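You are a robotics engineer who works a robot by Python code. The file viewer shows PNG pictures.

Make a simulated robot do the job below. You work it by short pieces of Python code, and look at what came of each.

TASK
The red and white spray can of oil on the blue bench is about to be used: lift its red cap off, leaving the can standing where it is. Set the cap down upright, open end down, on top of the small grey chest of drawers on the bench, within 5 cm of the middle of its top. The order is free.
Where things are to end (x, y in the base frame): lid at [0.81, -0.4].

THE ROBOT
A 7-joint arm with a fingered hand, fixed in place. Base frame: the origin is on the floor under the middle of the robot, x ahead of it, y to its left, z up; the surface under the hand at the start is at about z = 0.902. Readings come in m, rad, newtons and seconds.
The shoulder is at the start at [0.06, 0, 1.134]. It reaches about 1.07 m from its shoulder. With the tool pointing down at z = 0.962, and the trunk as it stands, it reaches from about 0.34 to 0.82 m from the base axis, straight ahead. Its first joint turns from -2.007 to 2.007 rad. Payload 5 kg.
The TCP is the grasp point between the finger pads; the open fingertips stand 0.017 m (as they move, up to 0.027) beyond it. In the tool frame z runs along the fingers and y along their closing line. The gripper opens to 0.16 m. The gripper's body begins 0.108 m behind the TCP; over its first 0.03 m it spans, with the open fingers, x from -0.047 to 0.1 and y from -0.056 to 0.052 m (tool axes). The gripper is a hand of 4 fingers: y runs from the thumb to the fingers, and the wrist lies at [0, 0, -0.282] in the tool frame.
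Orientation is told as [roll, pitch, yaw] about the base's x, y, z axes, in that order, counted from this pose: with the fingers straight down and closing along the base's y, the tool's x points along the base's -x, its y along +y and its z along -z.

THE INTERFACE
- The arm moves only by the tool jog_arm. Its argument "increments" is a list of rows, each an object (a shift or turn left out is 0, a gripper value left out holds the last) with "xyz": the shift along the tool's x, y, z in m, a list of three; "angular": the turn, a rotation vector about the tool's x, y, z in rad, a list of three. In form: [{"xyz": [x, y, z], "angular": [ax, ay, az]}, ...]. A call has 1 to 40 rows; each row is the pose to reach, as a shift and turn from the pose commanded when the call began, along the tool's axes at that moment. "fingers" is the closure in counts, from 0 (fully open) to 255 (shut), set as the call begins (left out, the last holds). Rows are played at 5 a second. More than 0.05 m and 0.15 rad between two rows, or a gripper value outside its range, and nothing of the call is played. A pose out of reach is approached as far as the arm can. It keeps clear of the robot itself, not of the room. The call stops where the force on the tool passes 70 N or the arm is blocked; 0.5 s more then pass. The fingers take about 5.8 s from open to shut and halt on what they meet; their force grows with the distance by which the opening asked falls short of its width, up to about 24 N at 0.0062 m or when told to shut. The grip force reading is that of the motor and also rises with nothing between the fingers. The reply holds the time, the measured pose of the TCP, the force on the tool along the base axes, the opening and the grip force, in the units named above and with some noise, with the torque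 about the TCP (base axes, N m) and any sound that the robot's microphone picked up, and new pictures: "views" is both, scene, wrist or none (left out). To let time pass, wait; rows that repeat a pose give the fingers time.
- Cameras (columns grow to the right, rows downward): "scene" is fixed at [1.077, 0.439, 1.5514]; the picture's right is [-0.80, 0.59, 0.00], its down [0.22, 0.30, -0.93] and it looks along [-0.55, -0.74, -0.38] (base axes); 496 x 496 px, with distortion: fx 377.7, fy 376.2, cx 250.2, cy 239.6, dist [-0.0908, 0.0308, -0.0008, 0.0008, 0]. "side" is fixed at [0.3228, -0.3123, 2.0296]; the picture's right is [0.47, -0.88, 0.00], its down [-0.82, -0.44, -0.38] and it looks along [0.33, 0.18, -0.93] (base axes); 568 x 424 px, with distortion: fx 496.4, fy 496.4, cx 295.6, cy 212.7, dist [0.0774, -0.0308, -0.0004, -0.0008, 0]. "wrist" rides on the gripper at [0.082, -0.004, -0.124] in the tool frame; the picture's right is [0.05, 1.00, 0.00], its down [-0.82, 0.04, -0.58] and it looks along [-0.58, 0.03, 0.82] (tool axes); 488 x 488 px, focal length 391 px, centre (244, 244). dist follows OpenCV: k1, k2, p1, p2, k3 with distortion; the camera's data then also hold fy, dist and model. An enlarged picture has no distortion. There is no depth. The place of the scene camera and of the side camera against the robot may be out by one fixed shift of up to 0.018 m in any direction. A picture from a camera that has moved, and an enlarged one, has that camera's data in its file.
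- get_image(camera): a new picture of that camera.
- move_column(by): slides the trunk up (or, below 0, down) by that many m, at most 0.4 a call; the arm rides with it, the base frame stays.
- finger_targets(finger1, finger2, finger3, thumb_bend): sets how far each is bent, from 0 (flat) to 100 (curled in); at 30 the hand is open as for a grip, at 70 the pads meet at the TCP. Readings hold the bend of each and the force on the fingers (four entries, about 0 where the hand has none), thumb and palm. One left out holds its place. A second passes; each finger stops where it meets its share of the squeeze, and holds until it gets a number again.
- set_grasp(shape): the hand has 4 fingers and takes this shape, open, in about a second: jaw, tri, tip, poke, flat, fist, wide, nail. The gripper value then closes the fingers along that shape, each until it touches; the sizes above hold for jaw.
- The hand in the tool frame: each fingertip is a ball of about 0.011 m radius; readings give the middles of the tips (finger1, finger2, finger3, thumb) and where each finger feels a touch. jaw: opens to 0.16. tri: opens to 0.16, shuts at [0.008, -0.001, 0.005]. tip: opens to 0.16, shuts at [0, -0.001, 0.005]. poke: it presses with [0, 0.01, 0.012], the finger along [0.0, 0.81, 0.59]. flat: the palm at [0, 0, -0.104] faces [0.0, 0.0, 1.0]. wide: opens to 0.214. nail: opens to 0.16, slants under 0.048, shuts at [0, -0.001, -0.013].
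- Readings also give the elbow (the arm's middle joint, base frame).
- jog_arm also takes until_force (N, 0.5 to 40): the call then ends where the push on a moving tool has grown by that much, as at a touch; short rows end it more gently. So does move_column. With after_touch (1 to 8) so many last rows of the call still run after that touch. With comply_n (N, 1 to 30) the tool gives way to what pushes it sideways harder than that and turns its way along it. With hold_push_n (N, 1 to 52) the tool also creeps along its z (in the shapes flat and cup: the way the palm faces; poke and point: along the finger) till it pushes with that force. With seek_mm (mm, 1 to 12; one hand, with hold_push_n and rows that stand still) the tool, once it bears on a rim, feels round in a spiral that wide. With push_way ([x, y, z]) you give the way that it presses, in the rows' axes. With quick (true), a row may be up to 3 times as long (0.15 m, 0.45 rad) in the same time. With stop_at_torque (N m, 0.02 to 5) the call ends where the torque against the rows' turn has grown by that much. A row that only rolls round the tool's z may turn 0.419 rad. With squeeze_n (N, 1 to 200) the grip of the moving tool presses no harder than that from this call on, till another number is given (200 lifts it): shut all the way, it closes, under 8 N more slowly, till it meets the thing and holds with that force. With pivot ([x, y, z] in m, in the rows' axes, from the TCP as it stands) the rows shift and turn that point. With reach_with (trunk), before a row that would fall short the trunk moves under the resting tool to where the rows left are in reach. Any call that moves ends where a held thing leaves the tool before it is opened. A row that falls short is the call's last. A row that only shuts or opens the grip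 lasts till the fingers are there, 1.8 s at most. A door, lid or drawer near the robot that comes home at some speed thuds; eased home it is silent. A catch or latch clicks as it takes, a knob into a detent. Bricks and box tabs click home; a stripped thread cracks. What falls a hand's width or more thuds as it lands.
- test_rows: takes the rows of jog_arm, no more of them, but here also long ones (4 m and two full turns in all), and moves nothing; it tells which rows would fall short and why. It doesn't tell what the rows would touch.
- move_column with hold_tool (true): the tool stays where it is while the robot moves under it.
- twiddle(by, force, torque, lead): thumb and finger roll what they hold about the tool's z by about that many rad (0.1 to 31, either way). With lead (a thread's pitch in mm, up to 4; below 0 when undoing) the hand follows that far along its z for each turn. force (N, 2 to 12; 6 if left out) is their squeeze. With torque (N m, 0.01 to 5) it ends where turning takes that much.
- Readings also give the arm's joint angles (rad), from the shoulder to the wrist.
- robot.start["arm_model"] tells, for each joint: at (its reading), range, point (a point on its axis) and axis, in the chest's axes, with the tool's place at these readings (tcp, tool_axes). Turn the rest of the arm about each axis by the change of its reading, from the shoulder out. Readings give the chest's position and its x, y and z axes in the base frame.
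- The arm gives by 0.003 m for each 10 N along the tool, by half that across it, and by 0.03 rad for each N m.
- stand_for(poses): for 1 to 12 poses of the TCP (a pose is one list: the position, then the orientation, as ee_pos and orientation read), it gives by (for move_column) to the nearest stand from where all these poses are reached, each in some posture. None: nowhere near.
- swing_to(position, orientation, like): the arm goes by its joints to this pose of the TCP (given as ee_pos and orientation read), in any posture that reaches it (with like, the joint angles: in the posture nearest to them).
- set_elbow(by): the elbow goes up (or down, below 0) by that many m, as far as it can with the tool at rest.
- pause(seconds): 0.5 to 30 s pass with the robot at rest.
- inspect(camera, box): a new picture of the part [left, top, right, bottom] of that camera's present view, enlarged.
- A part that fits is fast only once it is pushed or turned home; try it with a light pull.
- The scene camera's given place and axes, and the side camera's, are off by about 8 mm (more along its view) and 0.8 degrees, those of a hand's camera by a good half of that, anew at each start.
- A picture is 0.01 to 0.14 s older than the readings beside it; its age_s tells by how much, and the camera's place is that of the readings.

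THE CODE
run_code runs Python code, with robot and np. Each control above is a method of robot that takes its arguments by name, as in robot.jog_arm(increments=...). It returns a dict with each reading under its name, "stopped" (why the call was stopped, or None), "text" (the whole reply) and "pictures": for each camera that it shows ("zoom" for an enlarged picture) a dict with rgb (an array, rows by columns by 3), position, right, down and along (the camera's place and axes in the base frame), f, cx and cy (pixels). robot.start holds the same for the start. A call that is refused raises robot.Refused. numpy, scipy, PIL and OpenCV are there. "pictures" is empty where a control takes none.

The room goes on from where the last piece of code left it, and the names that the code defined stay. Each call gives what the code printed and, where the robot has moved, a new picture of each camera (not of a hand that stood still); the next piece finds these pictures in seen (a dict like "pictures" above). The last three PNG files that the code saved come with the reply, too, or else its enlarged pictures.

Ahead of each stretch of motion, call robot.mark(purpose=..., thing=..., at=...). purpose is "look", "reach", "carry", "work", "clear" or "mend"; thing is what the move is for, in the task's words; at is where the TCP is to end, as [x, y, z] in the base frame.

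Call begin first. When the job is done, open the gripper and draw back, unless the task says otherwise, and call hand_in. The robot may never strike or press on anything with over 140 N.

Request:
begin()

```text
The code runs in /workdir/runs/start0.
time_s: 0.0
ee_pos: [0.54, 0.0641, 1.3699]
orientation: [0.001, -0.001, 0.001]
ft_force: [0.2, 0.5, -0.7]
ft_torque: [0.0, 0.01, 0.0]
opening: 0.1601
finger_force: 0.1
shape: jaw
bend: [30.0, 30.0, 30.0, 30.0]
finger forces: [0.1, 0.0, 0.0, 0.0, 0.0, 0.1]
fingertips: [[0.0302, 0.0897, 0.0069], [-0.0001, 0.0899, 0.0067], [-0.0301, 0.0899, 0.0067], [0.0006, -0.0916, 0.0041]]
joint angles: [-0.084, 0.209, 0.063, 1.08, -0.89, 2.354, -2.307]
elbow: [0.1772, 0.0126, 1.5043]
trunk travel left (down, up): [-0.743, 0.247]
chest position: [0.0004, 0.0, 1.1355]
chest axes: [[1.0, 0.0004, 0.0], [-0.0004, 1.0, -0.0001], [0.0, 0.0001, 1.0]]
at 0 s; pictures: scene, wrist, side
```

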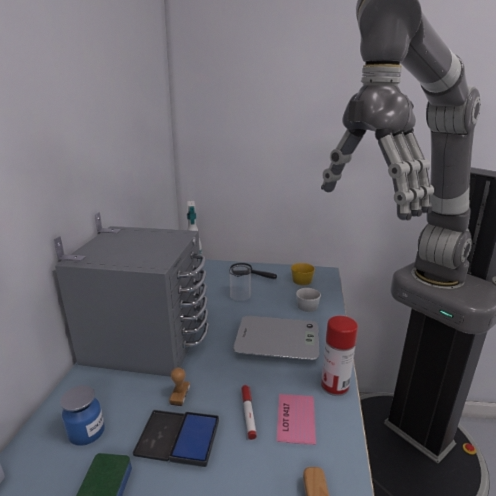

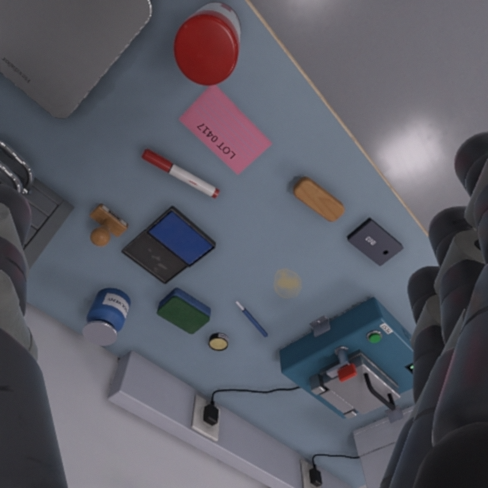

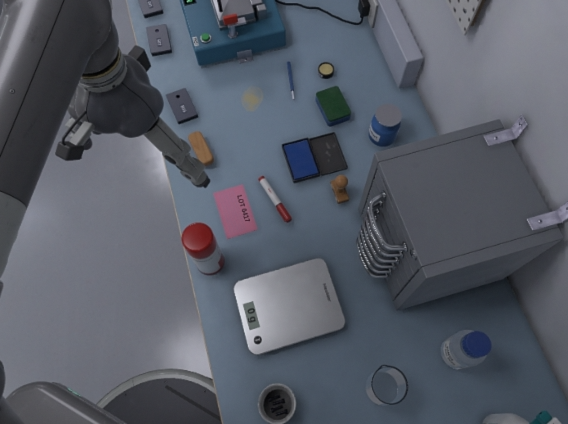

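```python
print(robot.start.keys())
for k,v in robot.start['pictures'].items():
    print(k,{a:(b if a!='rgb' else b.shape) for a,b in v.items()})
print(robot.start['arm_model'])
from PIL import Image
zs=robot.inspect(camera='scene',box=[290,305,390,405])
zd=robot.inspect(camera='side',box=[165,210,245,290])
zw=robot.inspect(camera='wrist',box=[155,0,265,110])
for z in (zs,zd,zw):
    print({a:(b if a!='rgb' else b.shape) for a,b in z['pictures']['zoom'].items()})
```

```text
dict_keys(['stopped', 'text', 'time_s', 'ee_pos', 'orientation', 'ft_force', 'ft_torque', 'opening', 'finger_force', 'shape', 'bend', 'finger forces', 'fingertips', 'joint angles', 'elbow', 'trunk travel left (down, up)', 'chest position', 'chest axes', 'pictures', 'arm_model'])
scene {'position': array([1.077 , 0.439 , 1.5514]), 'right': array([-0.8046,  0.5939,  0.    ]), 'down': array([ 0.2247,  0.3044, -0.9257]), 'along': array([-0.5497, -0.7448, -0.3783]), 'f': 377.7, 'cx': 250.2, 'cy': 239.6, 'fy': 376.2, 'dist': array([-0.0908,  0.0308, -0.0008,  0.0008,  0.    ]), 'model': 'radial', 'age_s': 0.12, 'rgb': (496, 496, 3)}
wrist {'position': array([0.4594, 0.0584, 1.4953]), 'right': array([-5.340e-02,  9.985e-01, -2.000e-04]), 'down': array([0.8151, 0.0436, 0.5778]), 'along': array([ 0.577 ,  0.0307, -0.8162]), 'f': 390.8, 'cx': 244.0, 'cy': 244.0, 'age_s': 0.016, 'rgb': (488, 488, 3)}
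side {'position': array([ 0.3228, -0.3123,  2.0296]), 'right': array([ 0.4713, -0.882 ,  0.    ]), 'down': array([-0.8163, -0.4362, -0.3787]), 'along': array([ 0.334 ,  0.1785, -0.9255]), 'f': 496.4, 'cx': 295.6, 'cy': 212.7, 'fy': 496.4, 'dist': array([ 0.0774, -0.0308, -0.0004, -0.0008,  0.    ]), 'model': 'radial', 'age_s': 0.07, 'rgb': (424, 568, 3)}
{'at': [-0.08395, 0.20874, 0.06196, 1.07966, -0.89064, 2.35375, -2.3075], 'range': [[-1.95477, 1.95477], [-0.31416, 2.70526], [-2.56563, 2.56563], [0.03491, 2.56563], [-2.86234, 2.86234], [-2.86234, 2.86234], [-3.00197, 3.00197]], 'point': [[0.06, -0.0001, -0.0999], [0.0599, -0.0001, 0.0001], [0.0839, 0.0019, 0.1136], [0.1781, 0.0123, 0.3704], [0.2869, 0.0272, 0.4434], [0.541, 0.0632, 0.518], [0.5411, 0.0632, 0.448]], 'axis': [[0.0, 0.0001, -1.0], [-0.0839, 0.9965, 0.0001], [0.2065, 0.0173, 0.9783], [-0.1441, 0.9895, 0.0129], [0.9508, 0.1348, 0.279], [0.5817, 0.6417, -0.4999], [0.0002, 0.0003, -1.0]], 'slides': [False, False, False, False, False, False, False], 'tcp': [0.5411, 0.0633, 0.2363], 'tool_axes': [[-1.0, -0.0003, -0.0002], [-0.0003, 1.0, 0.0003], [0.0002, 0.0003, -1.0]]}
{'position': array([1.077 , 0.439 , 1.5514]), 'right': array([-0.8046,  0.5939,  0.    ]), 'down': array([ 0.2247,  0.3044, -0.9257]), 'along': array([-0.5497, -0.7448, -0.3783]), 'f': 1782.7, 'cx': -185.6, 'cy': -311.2, 'age_s': 0.12, 'rgb': (496, 496, 3)}
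{'position': array([ 0.3228, -0.3123,  2.0296]), 'right': array([ 0.4713, -0.882 ,  0.    ]), 'down': array([-0.8163, -0.4362, -0.3787]), 'along': array([ 0.334 ,  0.1785, -0.9255]), 'f': 2620.1, 'cx': 759.8, 'cy': 14.1, 'age_s': 0.07, 'rgb': (421, 568, 3)}
{'position': array([0.4594, 0.0584, 1.4953]), 'right': array([-5.340e-02,  9.985e-01, -2.000e-04]), 'down': array([0.8151, 0.0436, 0.5778]), 'along': array([ 0.577 ,  0.0307, -0.8162]), 'f': 1733.7, 'cx': 394.8, 'cy': 1082.5, 'age_s': 0.016, 'rgb': (488, 488, 3)}
at 0 s; pictures: 002_zoom.png, 003_zoom.png, 004_zoom.png
```

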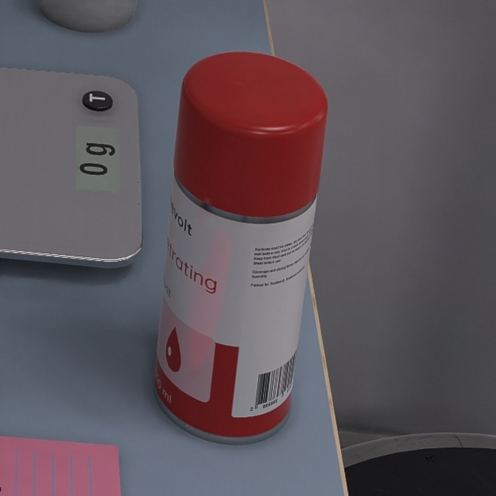

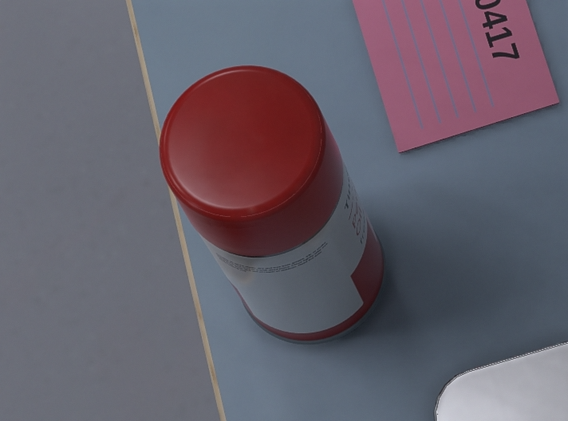

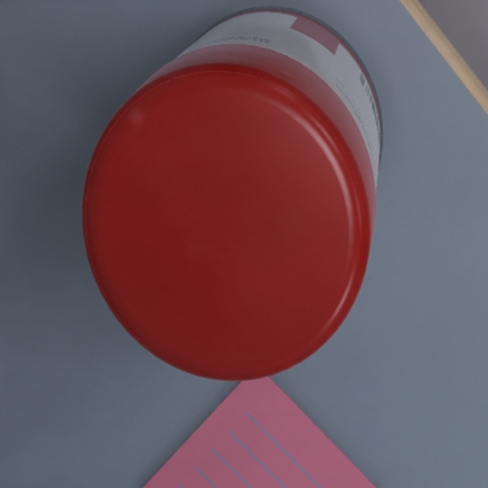

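```python
import cv2
from scipy.optimize import least_squares
from scipy.spatial.transform import Rotation as Rot
P0=robot.start['pictures']
ZS,ZD,ZW=[z['pictures']['zoom'] for z in (zs,zd,zw)]
def ray(c,u,v):
    if 'dist' in c:
        K=np.array([[c['f'],0,c['cx']],[0,c.get('fy',c['f']),c['cy']],[0,0,1.]])
        x,y=cv2.undistortPoints(np.array([[[u,v]]],float),K,np.array(c['dist']))[0,0]
    else:
        x,y=(u-c['cx'])/c['f'],(v-c['cy'])/c['f']
    d=x*np.array(c['right'])+y*np.array(c['down'])+np.array(c['along'])
    return np.array(c['position']),d/np.linalg.norm(d)
def proj(c,p):
    p=np.atleast_2d(p)-np.array(c['position'])
    z=p@np.array(c['along']);x=p@np.array(c['right'])/z;y=p@np.array(c['down'])/z
    if 'dist' in c:
        k1,k2,p1,p2,k3=c['dist'];r2=x*x+y*y;s=1+k1*r2+k2*r2*r2+k3*r2**3
        x,y=x*s+2*p1*x*y+p2*(r2+2*x*x),y*s+p1*(r2+2*y*y)+2*p2*x*y
    return np.stack([c['f']*x+c['cx'],c.get('fy',c['f'])*y+c['cy']],1)
def tri(rs):
    A=np.zeros((3,3));b=np.zeros(3)
    for o,d in rs:
        M=np.eye(3)-np.outer(d,d);A+=M;b+=M@o
    p=np.linalg.solve(A,b)
    return p,[round(float(np.linalg.norm(np.cross(p-o,d))),4) for o,d in rs]
def onz(c,u,v,z):
    o,d=ray(c,u,v);return o+d*(z-o[2])/d[2]
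print('cap top',tri([ray(ZS,254,91),ray(ZD,243,141),ray(ZW,225,226)]))
print('cap top s+d',tri([ray(ZS,254,91),ray(ZD,243,141)]))
print('note corner',tri([ray(ZS,118,447),ray(ZD,399,152)]))
print(onz(ZS,118,447,.902),onz(ZD,399,152,.902))
c1=robot.inspect(camera='scene',box=[40,200,220,380])['pictures']['zoom']
c2=robot.inspect(camera='side',box=[345,105,568,320])['pictures']['zoom']
c3=robot.inspect(camera='wrist',box=[120,70,290,240])['pictures']['zoom']
```

```text
cap top (array([0.52538302, 0.02164814, 1.08592378]), [0.0019, 0.0027, 0.0039])
cap top s+d (array([0.5242054, 0.0190495, 1.0859424]), [0.0001, 0.0001])
note corner (array([0.58939273, 0.01459151, 0.91441672]), [0.0002, 0.0002])
[0.57972797 0.00647086 0.902     ] [0.59250928 0.0180703  0.902     ]
at 0 s; pictures: 005_zoom.png, 006_zoom.png, 007_zoom.png
```

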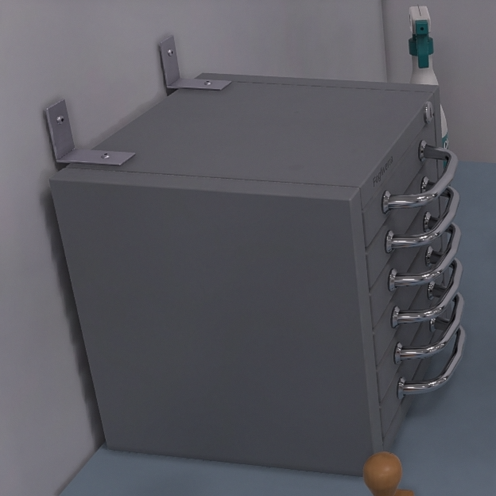

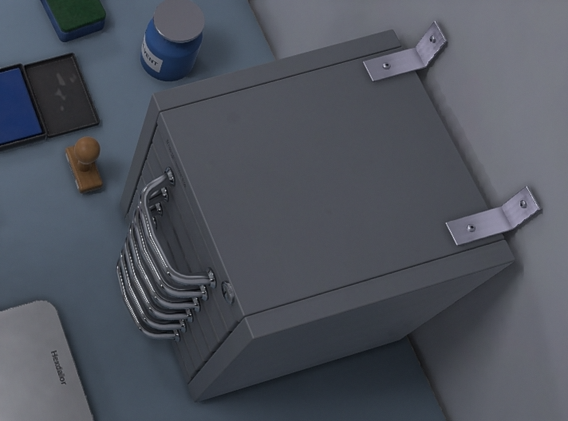

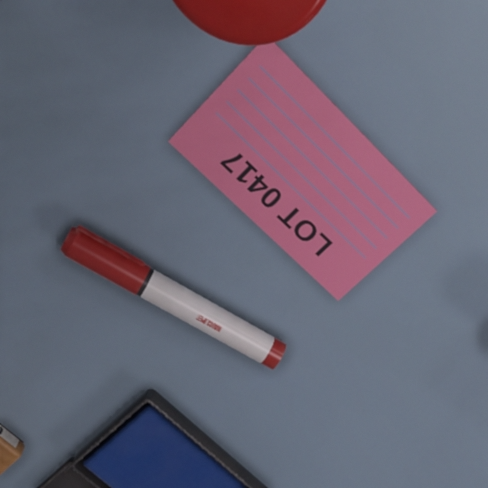

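```python
print('chest corners')
for a,b in [((50,180),(395,30)),((352,200),(153,95)),((440,85),(252,338)),((201,73),(514,261)),((106,155),(386,66)),((208,83),(471,228))]:
    print(tri([ray(c1,*a),ray(c2,*b)]))
d1=robot.inspect(camera='scene',box=[225,370,335,480])['pictures']['zoom']
d2=robot.inspect(camera='side',box=[205,155,305,255])['pictures']['zoom']
```

```text
chest corners
(array([ 0.98895897, -0.41062102,  1.1873658 ]), [0.0006, 0.0006])
(array([ 0.80528445, -0.22658738,  1.18906091]), [0.0007, 0.0007])
(array([ 0.62518579, -0.40592686,  1.18977976]), [0.0002, 0.0002])
(array([ 0.80782489, -0.59055396,  1.18713443]), [0.002, 0.002])
(array([ 0.941749  , -0.41655655,  1.19402322]), [0.0009, 0.0009])
(array([ 0.81587518, -0.54357946,  1.19267348]), [0.0006, 0.0006])
at 0 s; pictures: 008_zoom.png, 009_zoom.png
```

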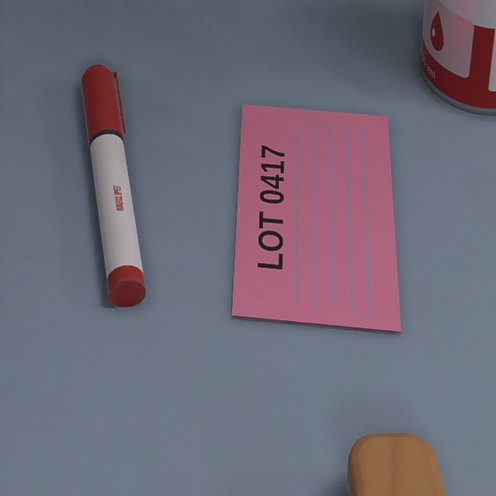

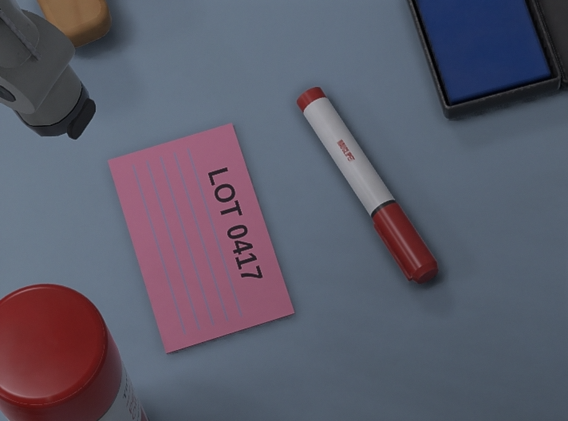

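```python
corn=[((242,104),(294,313),(169,141)),((232,316),(232,123),(338,301)),((401,331),(108,160),(437,211))]
for a,b,c in corn:
    print(tri([ray(d1,*a),ray(d2,*b),ray(c3,*c)]), tri([ray(d1,*a),ray(d2,*b)])[0].round(4),tri([ray(d1,*a),ray(c3,*c)])[0].round(4))
    print('   ',onz(d1,*a,.903).round(4),onz(d2,*b,.903).round(4),onz(c3,*c,.903).round(4))
def Rof(o):
    return Rot.from_euler('xyz',o).as_matrix()@np.diag([-1.,1,-1])
s=robot.start
R0=Rof(s['orientation']);tips=np.array(s['ee_pos'])+np.array(s['fingertips'])@R0.T
print(tips)
h1=robot.inspect(camera='scene',box=[305,85,445,225])['pictures']['zoom']
h2=robot.inspect(camera='side',box=[50,40,220,200])['pictures']['zoom']
def mark(c,pts,name,r=None):
    im=np.ascontiguousarray(c['rgb']).copy()
    im=cv2.resize(im,None,fx=2,fy=2,interpolation=cv2.INTER_CUBIC)
    for p,q in zip(pts,proj(c,pts)):
        rr=1 if r is None else int(2*r*c['f']/((p-c['position'])@c['along']))
        cv2.circle(im,(int(2*q[0]),int(2*q[1])),rr,(0,255,0),1)
    Image.fromarray(im).save(name)
mark(h1,tips,'h1.png',.011);mark(h2,tips,'h2.png',.011)
```

```text
(array([ 0.64620185, -0.03369052,  0.91532361]), [0.0025, 0.004, 0.0056]) [ 0.6444 -0.0373  0.9145] [ 0.6479 -0.03    0.9206]
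    [ 0.6368 -0.0461  0.903 ] [ 0.6476 -0.0343  0.903 ] [ 0.652  -0.0302  0.903 ]
(array([0.73168564, 0.05810317, 0.91556873]), [0.0015, 0.0039, 0.0049]) [0.7305 0.055  0.914 ] [0.7324 0.061  0.9198]
    [0.724  0.0488 0.903 ] [0.7349 0.0582 0.903 ] [0.739  0.0629 0.903 ]
(array([0.67620264, 0.10914779, 0.91675919]), [0.0012, 0.0035, 0.0043]) [0.6751 0.1066 0.9153] [0.677  0.1114 0.9204]
    [0.6668 0.1007 0.903 ] [0.6795 0.1107 0.903 ] [0.6826 0.1146 0.903 ]
[[ 0.50971713  0.15377662  1.36305951]
 [ 0.5400167   0.15400672  1.36329001]
 [ 0.57001667  0.15403672  1.36332001]
 [ 0.53949579 -0.0274964   1.3657078 ]]
at 0 s; pictures: h1.png, h2.png
```

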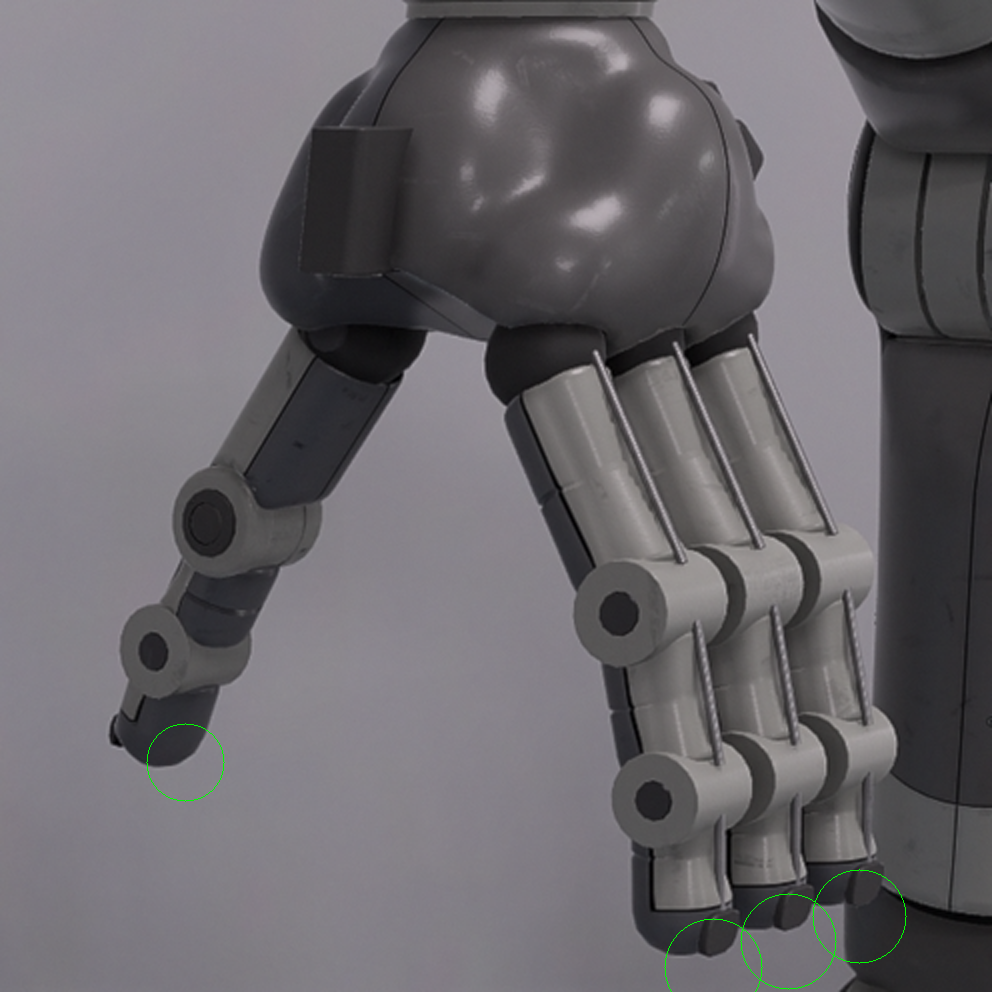

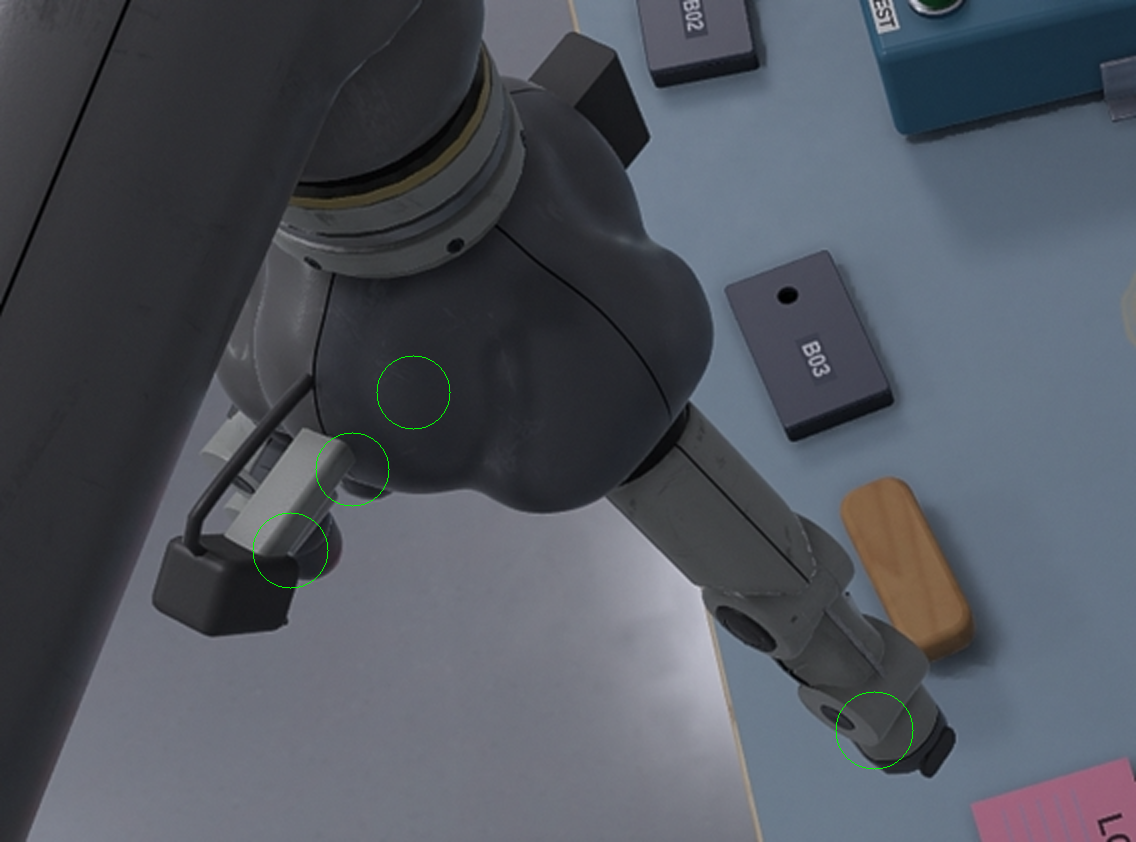

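```python
def adj(c,x):
    c=dict(c);Rm=Rot.from_rotvec(x[3:]).as_matrix()
    c['position']=np.array(c['position'])+x[:3]
    for k in('right','down','along'):c[k]=Rm@np.array(c[k])
    return c
obs=[]  # (cam index, cam, point id, uv, sigma px)
pts0=[];
def addpt(lst,z=None,known=None):
    i=len(pts0)
    p=known if known is not None else tri([ray(c,*uv) for _,c,uv,_ in lst])[0]
    pts0.append((p,z,known))
    for k,c,uv,sg in lst: obs.append((k,c,i,np.array(uv,float),sg))
for a,b,c in corn: addpt([(0,d1,a,1.5),(1,d2,b,1.5),(2,c3,c,1.5)],z=.903)
addpt([(0,d1,(388,116),1.5),(1,d2,(166,352),1.5)],z=.903)
addpt([(0,ZS,(254,91),3),(1,ZD,(243,141),3),(2,ZW,(225,226),4)])
for a,b in [((50,180),(395,30)),((352,200),(153,95)),((440,85),(252,338)),((201,73),(514,261)),((106,155),(386,66)),((208,83),(471,228))]:
    addpt([(0,c1,a,2),(1,c2,b,2)])
addpt([(0,h1,(165/2,728/2),2.5),(1,h2,(905/2,737/2),3)],known=tips[3])
addpt([(0,h1,(680/2,907/2),2.5)],known=tips[2])
addpt([(0,h1,(832/2,860/2),3),(1,h2,(305/2,543/2),3)],known=tips[0])
def res(x):
    r=[];sh=x[18:21];P=x[21:].reshape(-1,3)
    cams=[x[0:6].copy(),x[6:12].copy(),x[12:18].copy()]
    for k,sc in enumerate((1,1,.55)):
        r+=list(cams[k][:3]/(.006*sc))+list(cams[k][3:]/(.009*sc))
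    r+=list(sh/.009)
    cams[0][:3]+=sh;cams[1][:3]+=sh
    for k,c,i,uv,sg in obs: r+=list((proj(adj(c,cams[k]),P[i])[0]-uv)/sg)
    for p,(p0,z,kn) in zip(P,pts0):
        if z:r.append((p[2]-z)/.002)
        if kn is not None:r+=list((p-kn)/.001)
    return np.array(r)
x0=np.r_[np.zeros(21),np.concatenate([p[0] for p in pts0])]
sol=least_squares(res,x0);x=sol.x
print(sol.cost,x[:21].round(4));print(x[21:].reshape(-1,3).round(4))
CX=[x[0:6].copy(),x[6:12].copy(),x[12:18].copy()];CX[0][:3]+=x[18:21];CX[1][:3]+=x[18:21]
def circ(cx,cy,z,r,n=90):
    t=np.linspace(0,2*np.pi,n);return np.stack([cx+r*np.cos(t),cy+r*np.sin(t),np.full(n,z)],1)
def draw(c,curves,name,sc=2):
    im=cv2.resize(np.ascontiguousarray(c['rgb']),None,fx=sc,fy=sc,interpolation=cv2.INTER_CUBIC)
    im=(255*(im/255.)**.7).astype(np.uint8)
    for cu in curves:
        for q in proj(c,cu): cv2.circle(im,(int(round(sc*q[0])),int(round(sc*q[1]))),1,(0,255,0),-1)
    Image.fromarray(im).save(name)
ct=x[21:].reshape(-1,3)[4]
cs=[circ(ct[0],ct[1],ct[2],.032),circ(ct[0],ct[1],ct[2]-.052,.033),circ(ct[0],ct[1],.902,.033)]
for k,c in enumerate((ZS,ZD,ZW)):draw(adj(c,CX[k]),cs,f'f{k}.png')
```

```text
6.304846213038086 [ 0.0035  0.0027 -0.0014 -0.0013 -0.0028 -0.001  -0.0029  0.0014 -0.0014
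 -0.004  -0.0054  0.007  -0.0007  0.0026 -0.0017 -0.0001  0.0038 -0.0006
  0.0013  0.0093 -0.0063]
[[ 0.6483 -0.0277  0.9031]
 [ 0.7346  0.0652  0.9029]
 [ 0.6785  0.1166  0.9032]
 [ 0.5928  0.024   0.9034]
 [ 0.5257  0.0277  1.0744]
 [ 0.994  -0.3988  1.1809]
 [ 0.8096 -0.2157  1.1807]
 [ 0.6294 -0.3965  1.1812]
 [ 0.8131 -0.58    1.1802]
 [ 0.947  -0.405   1.1873]
 [ 0.8211 -0.5331  1.1857]
 [ 0.5396 -0.0278  1.365 ]
 [ 0.5701  0.1537  1.3637]
 [ 0.5096  0.1541  1.3635]]
at 0 s; pictures: f0.png, f1.png, f2.png
```

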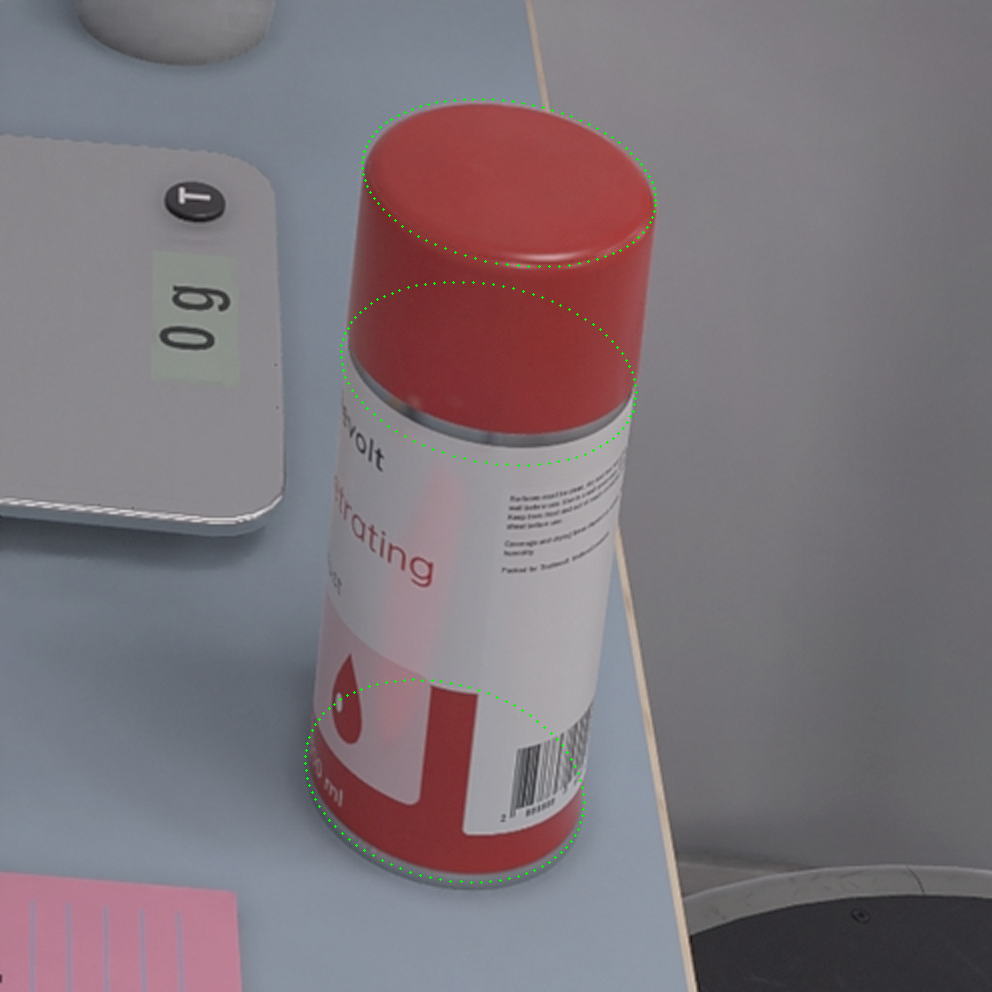

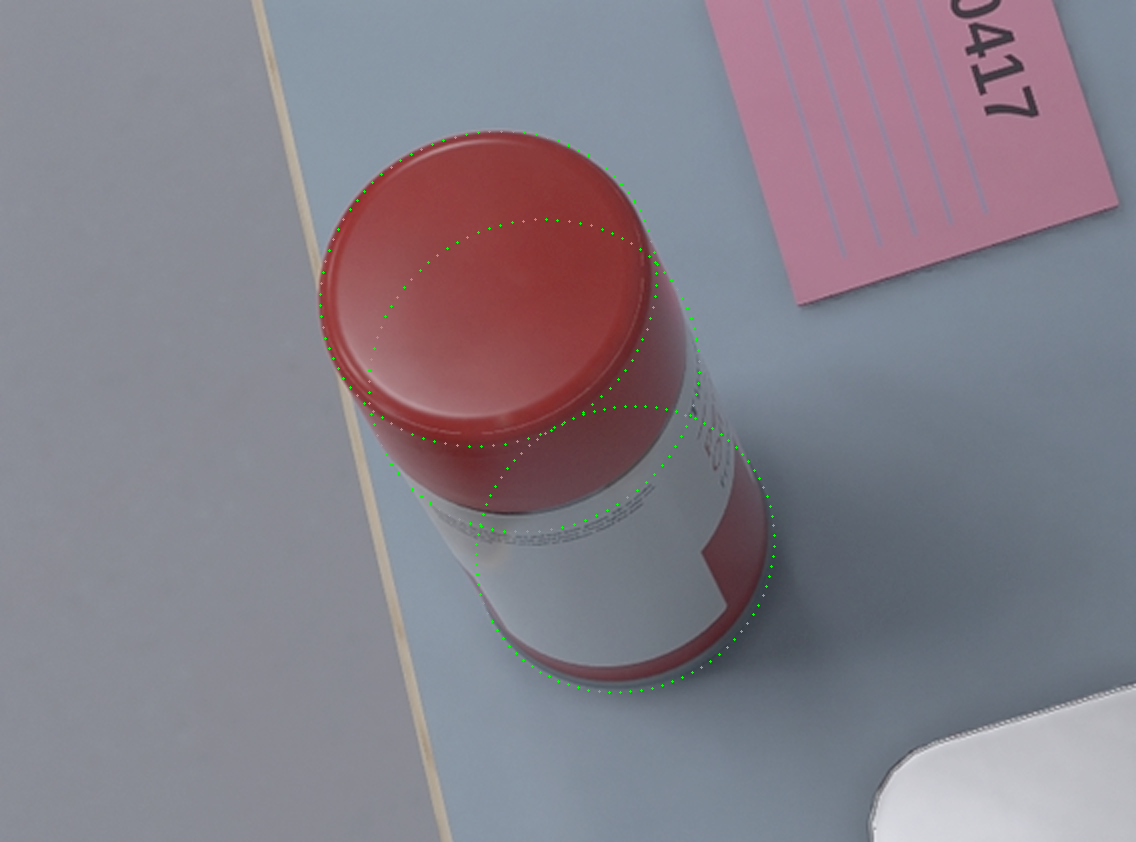

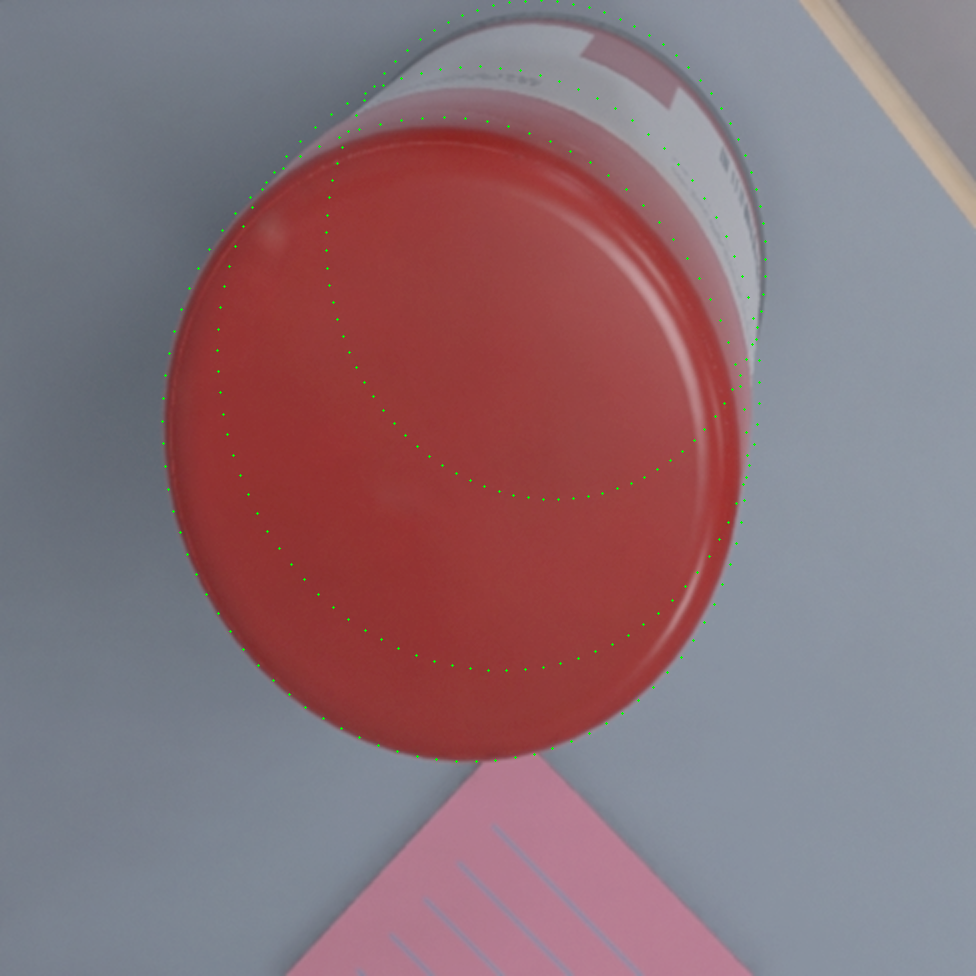

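```python
cur=robot.start
def rows_from(cur_p,cur_R,poses):
    return [{'xyz':(cur_R.T@(p-cur_p)).tolist(),'angular':Rot.from_matrix(cur_R.T@R).as_rotvec().tolist()} for p,R in poses]
for t in (0,15,20,23,25,28,32,36):
    r=robot.stand_for(poses=[[.805,-.396,1.215,0,-np.radians(t),-.49],[.805,-.396,1.27,0,-np.radians(t),-.49]])
    print(t,r['text'])
t=np.radians(25)
print(robot.test_rows(increments=rows_from(np.array(cur['ee_pos']),R0,[(np.array([.50,.028,1.14]),Rof([0,-t,0])),(np.array([.52,.028,1.065]),Rof([0,-t,0])),(np.array([.52,.028,1.26]),Rof([0,-t,0])),(np.array([.805,-.396,1.26]),Rof([0,-t,-.49]))]))['text'])
```

```text
0 by: None
15 by: None
20 by: None
23 by: None
25 by: None
28 by: 0.2
32 by: 0.2
36 by: 0.2
would fall short: row 4 (row 4: the arm is stretched; short by 0.047 m and 0.052 rad; the last pose is in reach with the trunk moved by 0.1 m; with reach_with the robot looks for a place from which the rows are in reach)
fingertips at the last pose, as now bent (base frame): [[0.827, -0.306, 1.242], [0.851, -0.319, 1.254], [0.875, -0.332, 1.267], [0.764, -0.479, 1.257]]
at 0 s; pictures: scene, wrist, side
```

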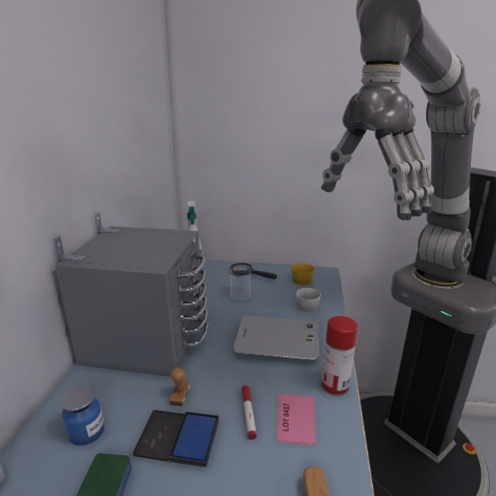

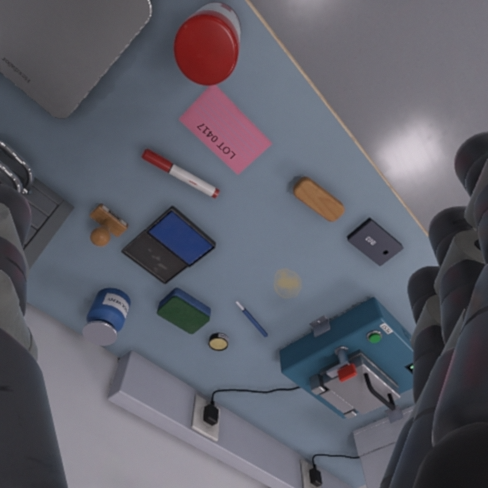

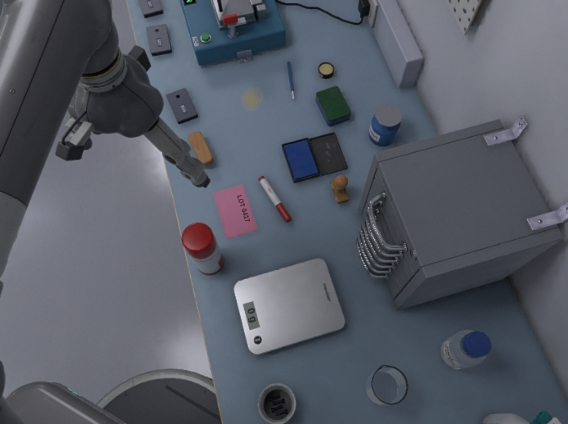

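```python
from scipy.spatial.transform import Slerp
TILT=np.radians(28)
cmd_p=np.array(robot.start['ee_pos']);cmd_R=Rof([0,0,0])
def ease(n):
    s=np.arange(1,n+1)/n;return s*s*(3-2*s)
def line(p,R,n):
    sl=Slerp([0,1],Rot.from_matrix([cmd_R,R]))
    return [(cmd_p+(np.array(p)-cmd_p)*s,sl(min(s,1)).as_matrix()) for s in ease(n)]
def go(poses,**kw):
    global cmd_p,cmd_R,last
    last=robot.jog_arm(increments=rows_from(cmd_p,cmd_R,poses),**kw)
    if last['stopped']: cmd_p=np.array(last['ee_pos']);cmd_R=Rof(last['orientation'])
    else: cmd_p,cmd_R=poses[-1]
    print(last['text'])
    print('tips',(np.array(last['ee_pos'])+np.array(last['fingertips'])@Rof(last['orientation']).T).round(4))
    return last
Rg=Rof([0,-TILT,0])
pre=np.array([.512,.028,1.135])
ps=line(pre,Rg,12)
print(robot.test_rows(increments=rows_from(cmd_p,cmd_R,ps))['text'])
robot.mark(purpose='reach',thing='red cap of the spray can',at=[.519,.028,1.064])
go(ps,fingers=85)
```

```text
every row is in reach
fingertips at the last pose, as now bent (base frame): [[0.49, 0.117, 1.115], [0.516, 0.117, 1.129], [0.543, 0.117, 1.143], [0.515, -0.065, 1.132]]
time_s: 2.9
ee_pos: [0.515, 0.0275, 1.1357]
orientation: [0.001, -0.486, -0.003]
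ft_force: [0.3, -0.3, 0.0]
ft_torque: [-0.01, 0.01, -0.05]
opening: 0.1049
finger_force: 0.0
shape: jaw
bend: [44.0, 44.0, 44.0, 44.0]
finger forces: [0.0, 0.1, 0.0, 0.1, 0.0, 0.1]
fingertips: [[0.0304, 0.062, 0.006], [0.0002, 0.0629, 0.0057], [-0.0296, 0.0627, 0.0065], [-0.0007, -0.0661, 0.0036]]
joint angles: [-0.049, -0.225, 0.031, 2.244, -0.243, 0.742, -1.646]
elbow: [0.0113, -0.0011, 1.5182]
joints allow a turn about the tool's z of: [4.887, -1.571]
trunk travel left (down, up): [-0.743, 0.247]
chest position: [0.0004, 0.0, 1.1355]
chest axes: [[1.0, 0.0, -0.0001], [0.0, 1.0, -0.0001], [0.0001, 0.0001, 1.0]]
tips [[ 0.4911  0.0896  1.1162]
 [ 0.5176  0.0904  1.1306]
 [ 0.5444  0.0901  1.1438]
 [ 0.5171 -0.0386  1.1328]]
at 3 s; pictures: scene, wrist, side
```

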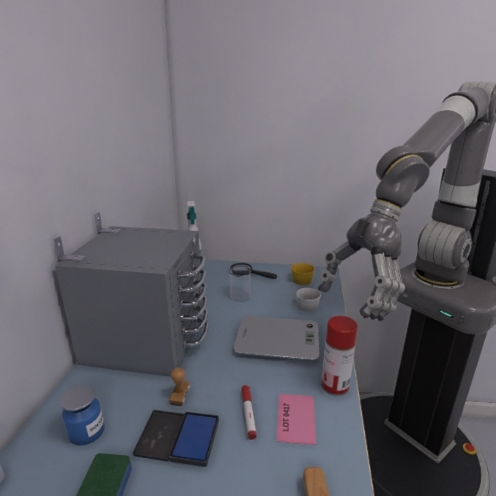

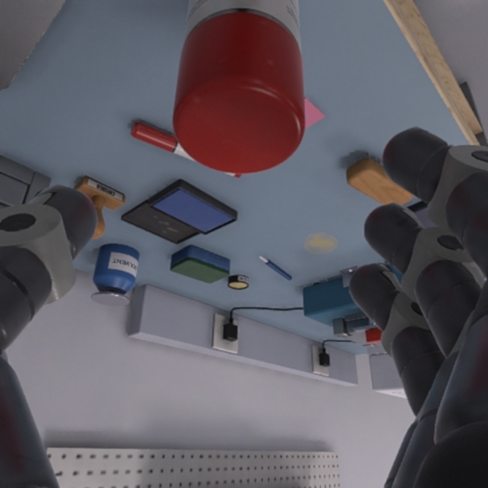

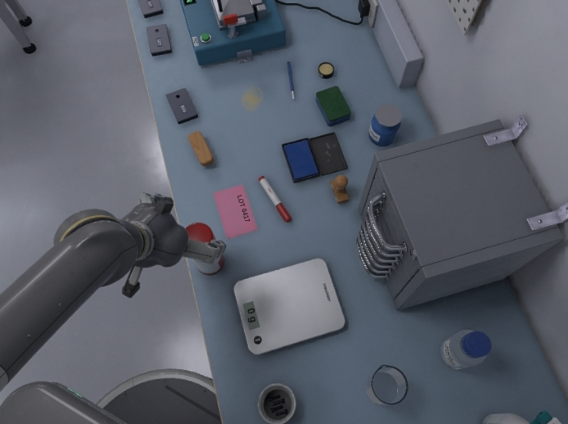

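```python
def tipsw(r): return np.array(r['ee_pos'])+np.array(r['fingertips'])@Rof(r['orientation']).T
def ball(c,p,r=.011):
    d=p-c['position'];d/=np.linalg.norm(d);a=np.cross(d,[0,0,1.]);a/=np.linalg.norm(a);b=np.cross(d,a)
    t=np.linspace(0,2*np.pi,40)[:,None];return p+r*(a*np.cos(t)+b*np.sin(t))
def wadj(c,r):
    M=Rof(r['orientation'])@R0.T
    return adj(c,np.r_[M@CX[2][:3],M@CX[2][3:]])
g=robot.get_image(camera='wrist');print(g['text'])
cap=np.array([.526,.028])
cs=[circ(*cap,1.071,.0313),circ(*cap,1.030,.0318),circ(*cap,.902,.032)]
w=wadj(g['pictures']['wrist'],last)
T=tipsw(last)
draw(w,cs+[ball(w,p) for p in T],'w.png')
a=adj(robot.inspect(camera='scene',box=[300,255,420,375])['pictures']['zoom'],CX[0])
draw(a,cs+[ball(a,p) for p in T],'a.png')
b=adj(robot.inspect(camera='side',box=[135,185,245,285])['pictures']['zoom'],CX[1])
draw(b,cs+[ball(b,p) for p in T],'b.png')
```

```text
taken
at 3 s; pictures: w.png, a.png, b.png
```

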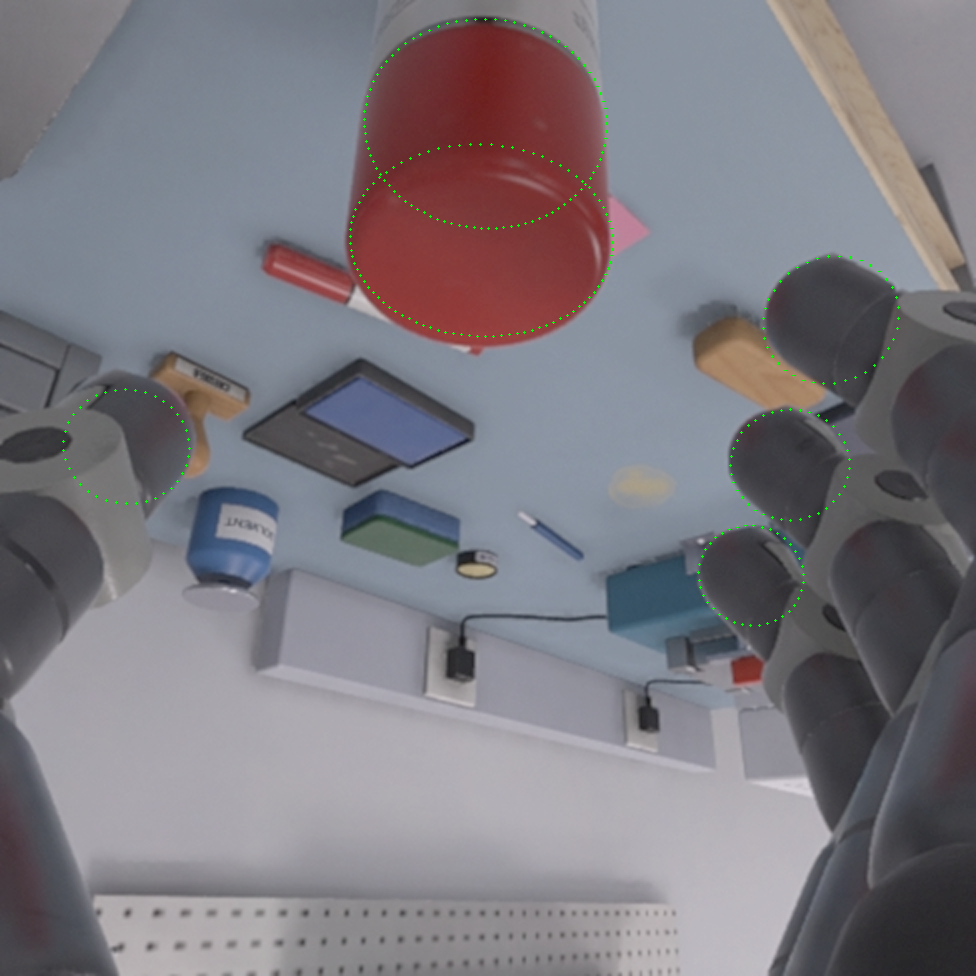

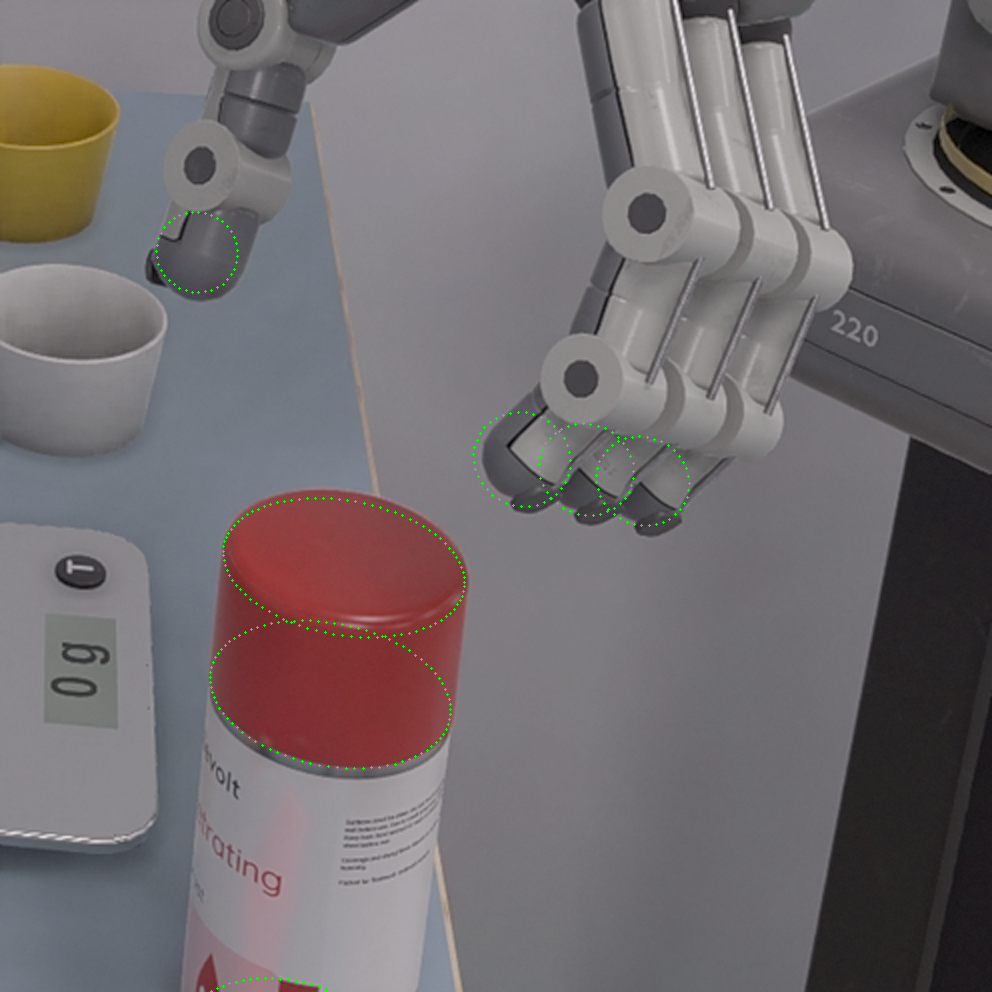

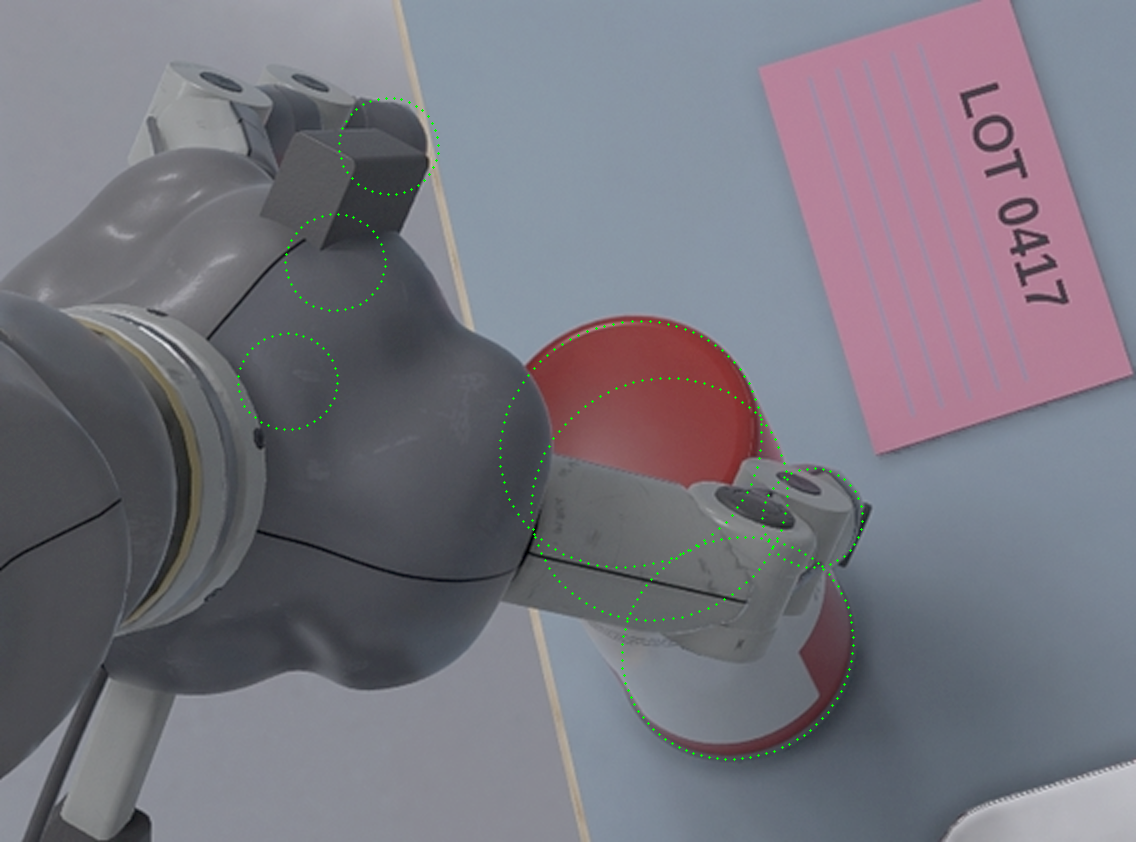

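```python
robot.mark(purpose='reach',thing='red cap of the spray can',at=[.5235,.028,1.057])
go(line([.5213,.0284,1.0562],Rg,6),fingers=115)
```

```text
time_s: 4.5
ee_pos: [0.5219, 0.0276, 1.0562]
orientation: [0.001, -0.486, -0.003]
ft_force: [0.0, -0.7, -0.7]
ft_torque: [0.0, 0.01, -0.01]
opening: 0.086
finger_force: 0.1
shape: jaw
bend: [48.0, 48.0, 48.0, 48.0]
finger forces: [0.1, 0.1, 0.0, 0.0, 0.0, 0.1]
fingertips: [[0.0303, 0.0537, 0.0069], [-0.0001, 0.0544, 0.0065], [-0.0303, 0.0541, 0.0063], [-0.0002, -0.0562, 0.0041]]
joint angles: [-0.044, -0.096, 0.037, 2.351, -0.206, 0.466, -1.531]
elbow: [0.0621, 0.004, 1.5222]
joints allow a turn about the tool's z of: [5.236, -1.571]
trunk travel left (down, up): [-0.743, 0.247]
chest position: [0.0003, 0.0, 1.1355]
chest axes: [[1.0, 0.0, 0.0], [0.0, 1.0, -0.0001], [0.0, 0.0001, 1.0]]
tips [[ 0.4985  0.0814  1.036 ]
 [ 0.5252  0.082   1.0505]
 [ 0.5518  0.0816  1.0648]
 [ 0.5238 -0.0286  1.0526]]
at 5 s; pictures: scene, wrist, side
```

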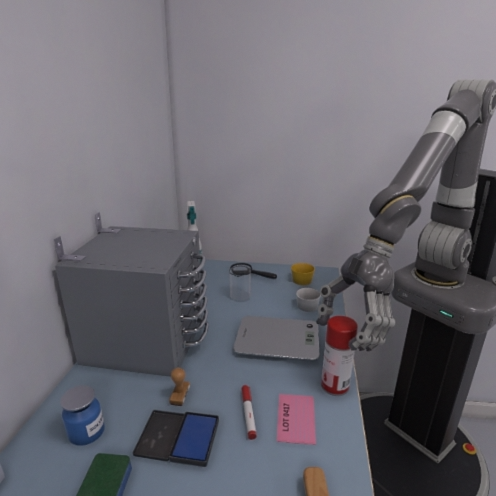

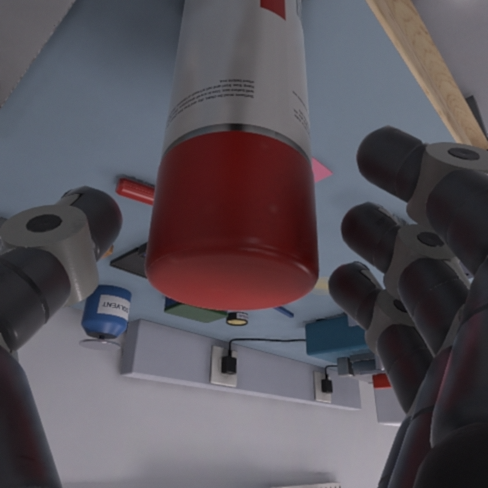

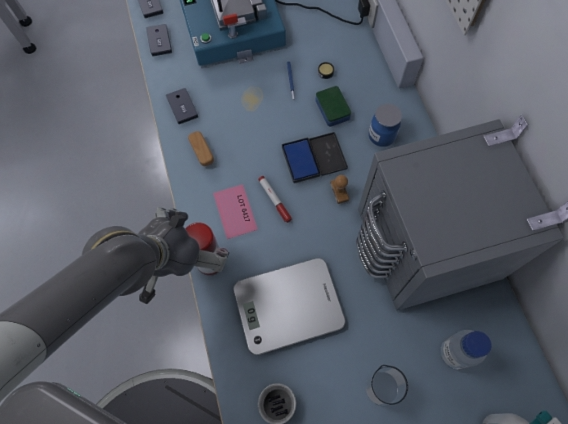

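```python
w=wadj(seen['wrist'],last);T=tipsw(last)
draw(w,cs+[ball(w,p) for p in T],'w.png')
a=adj(robot.inspect(camera='scene',box=[295,295,400,400])['pictures']['zoom'],CX[0])
draw(a,cs+[ball(a,p) for p in T],'a.png')
```

```text
at 5 s; pictures: w.png, a.png
```

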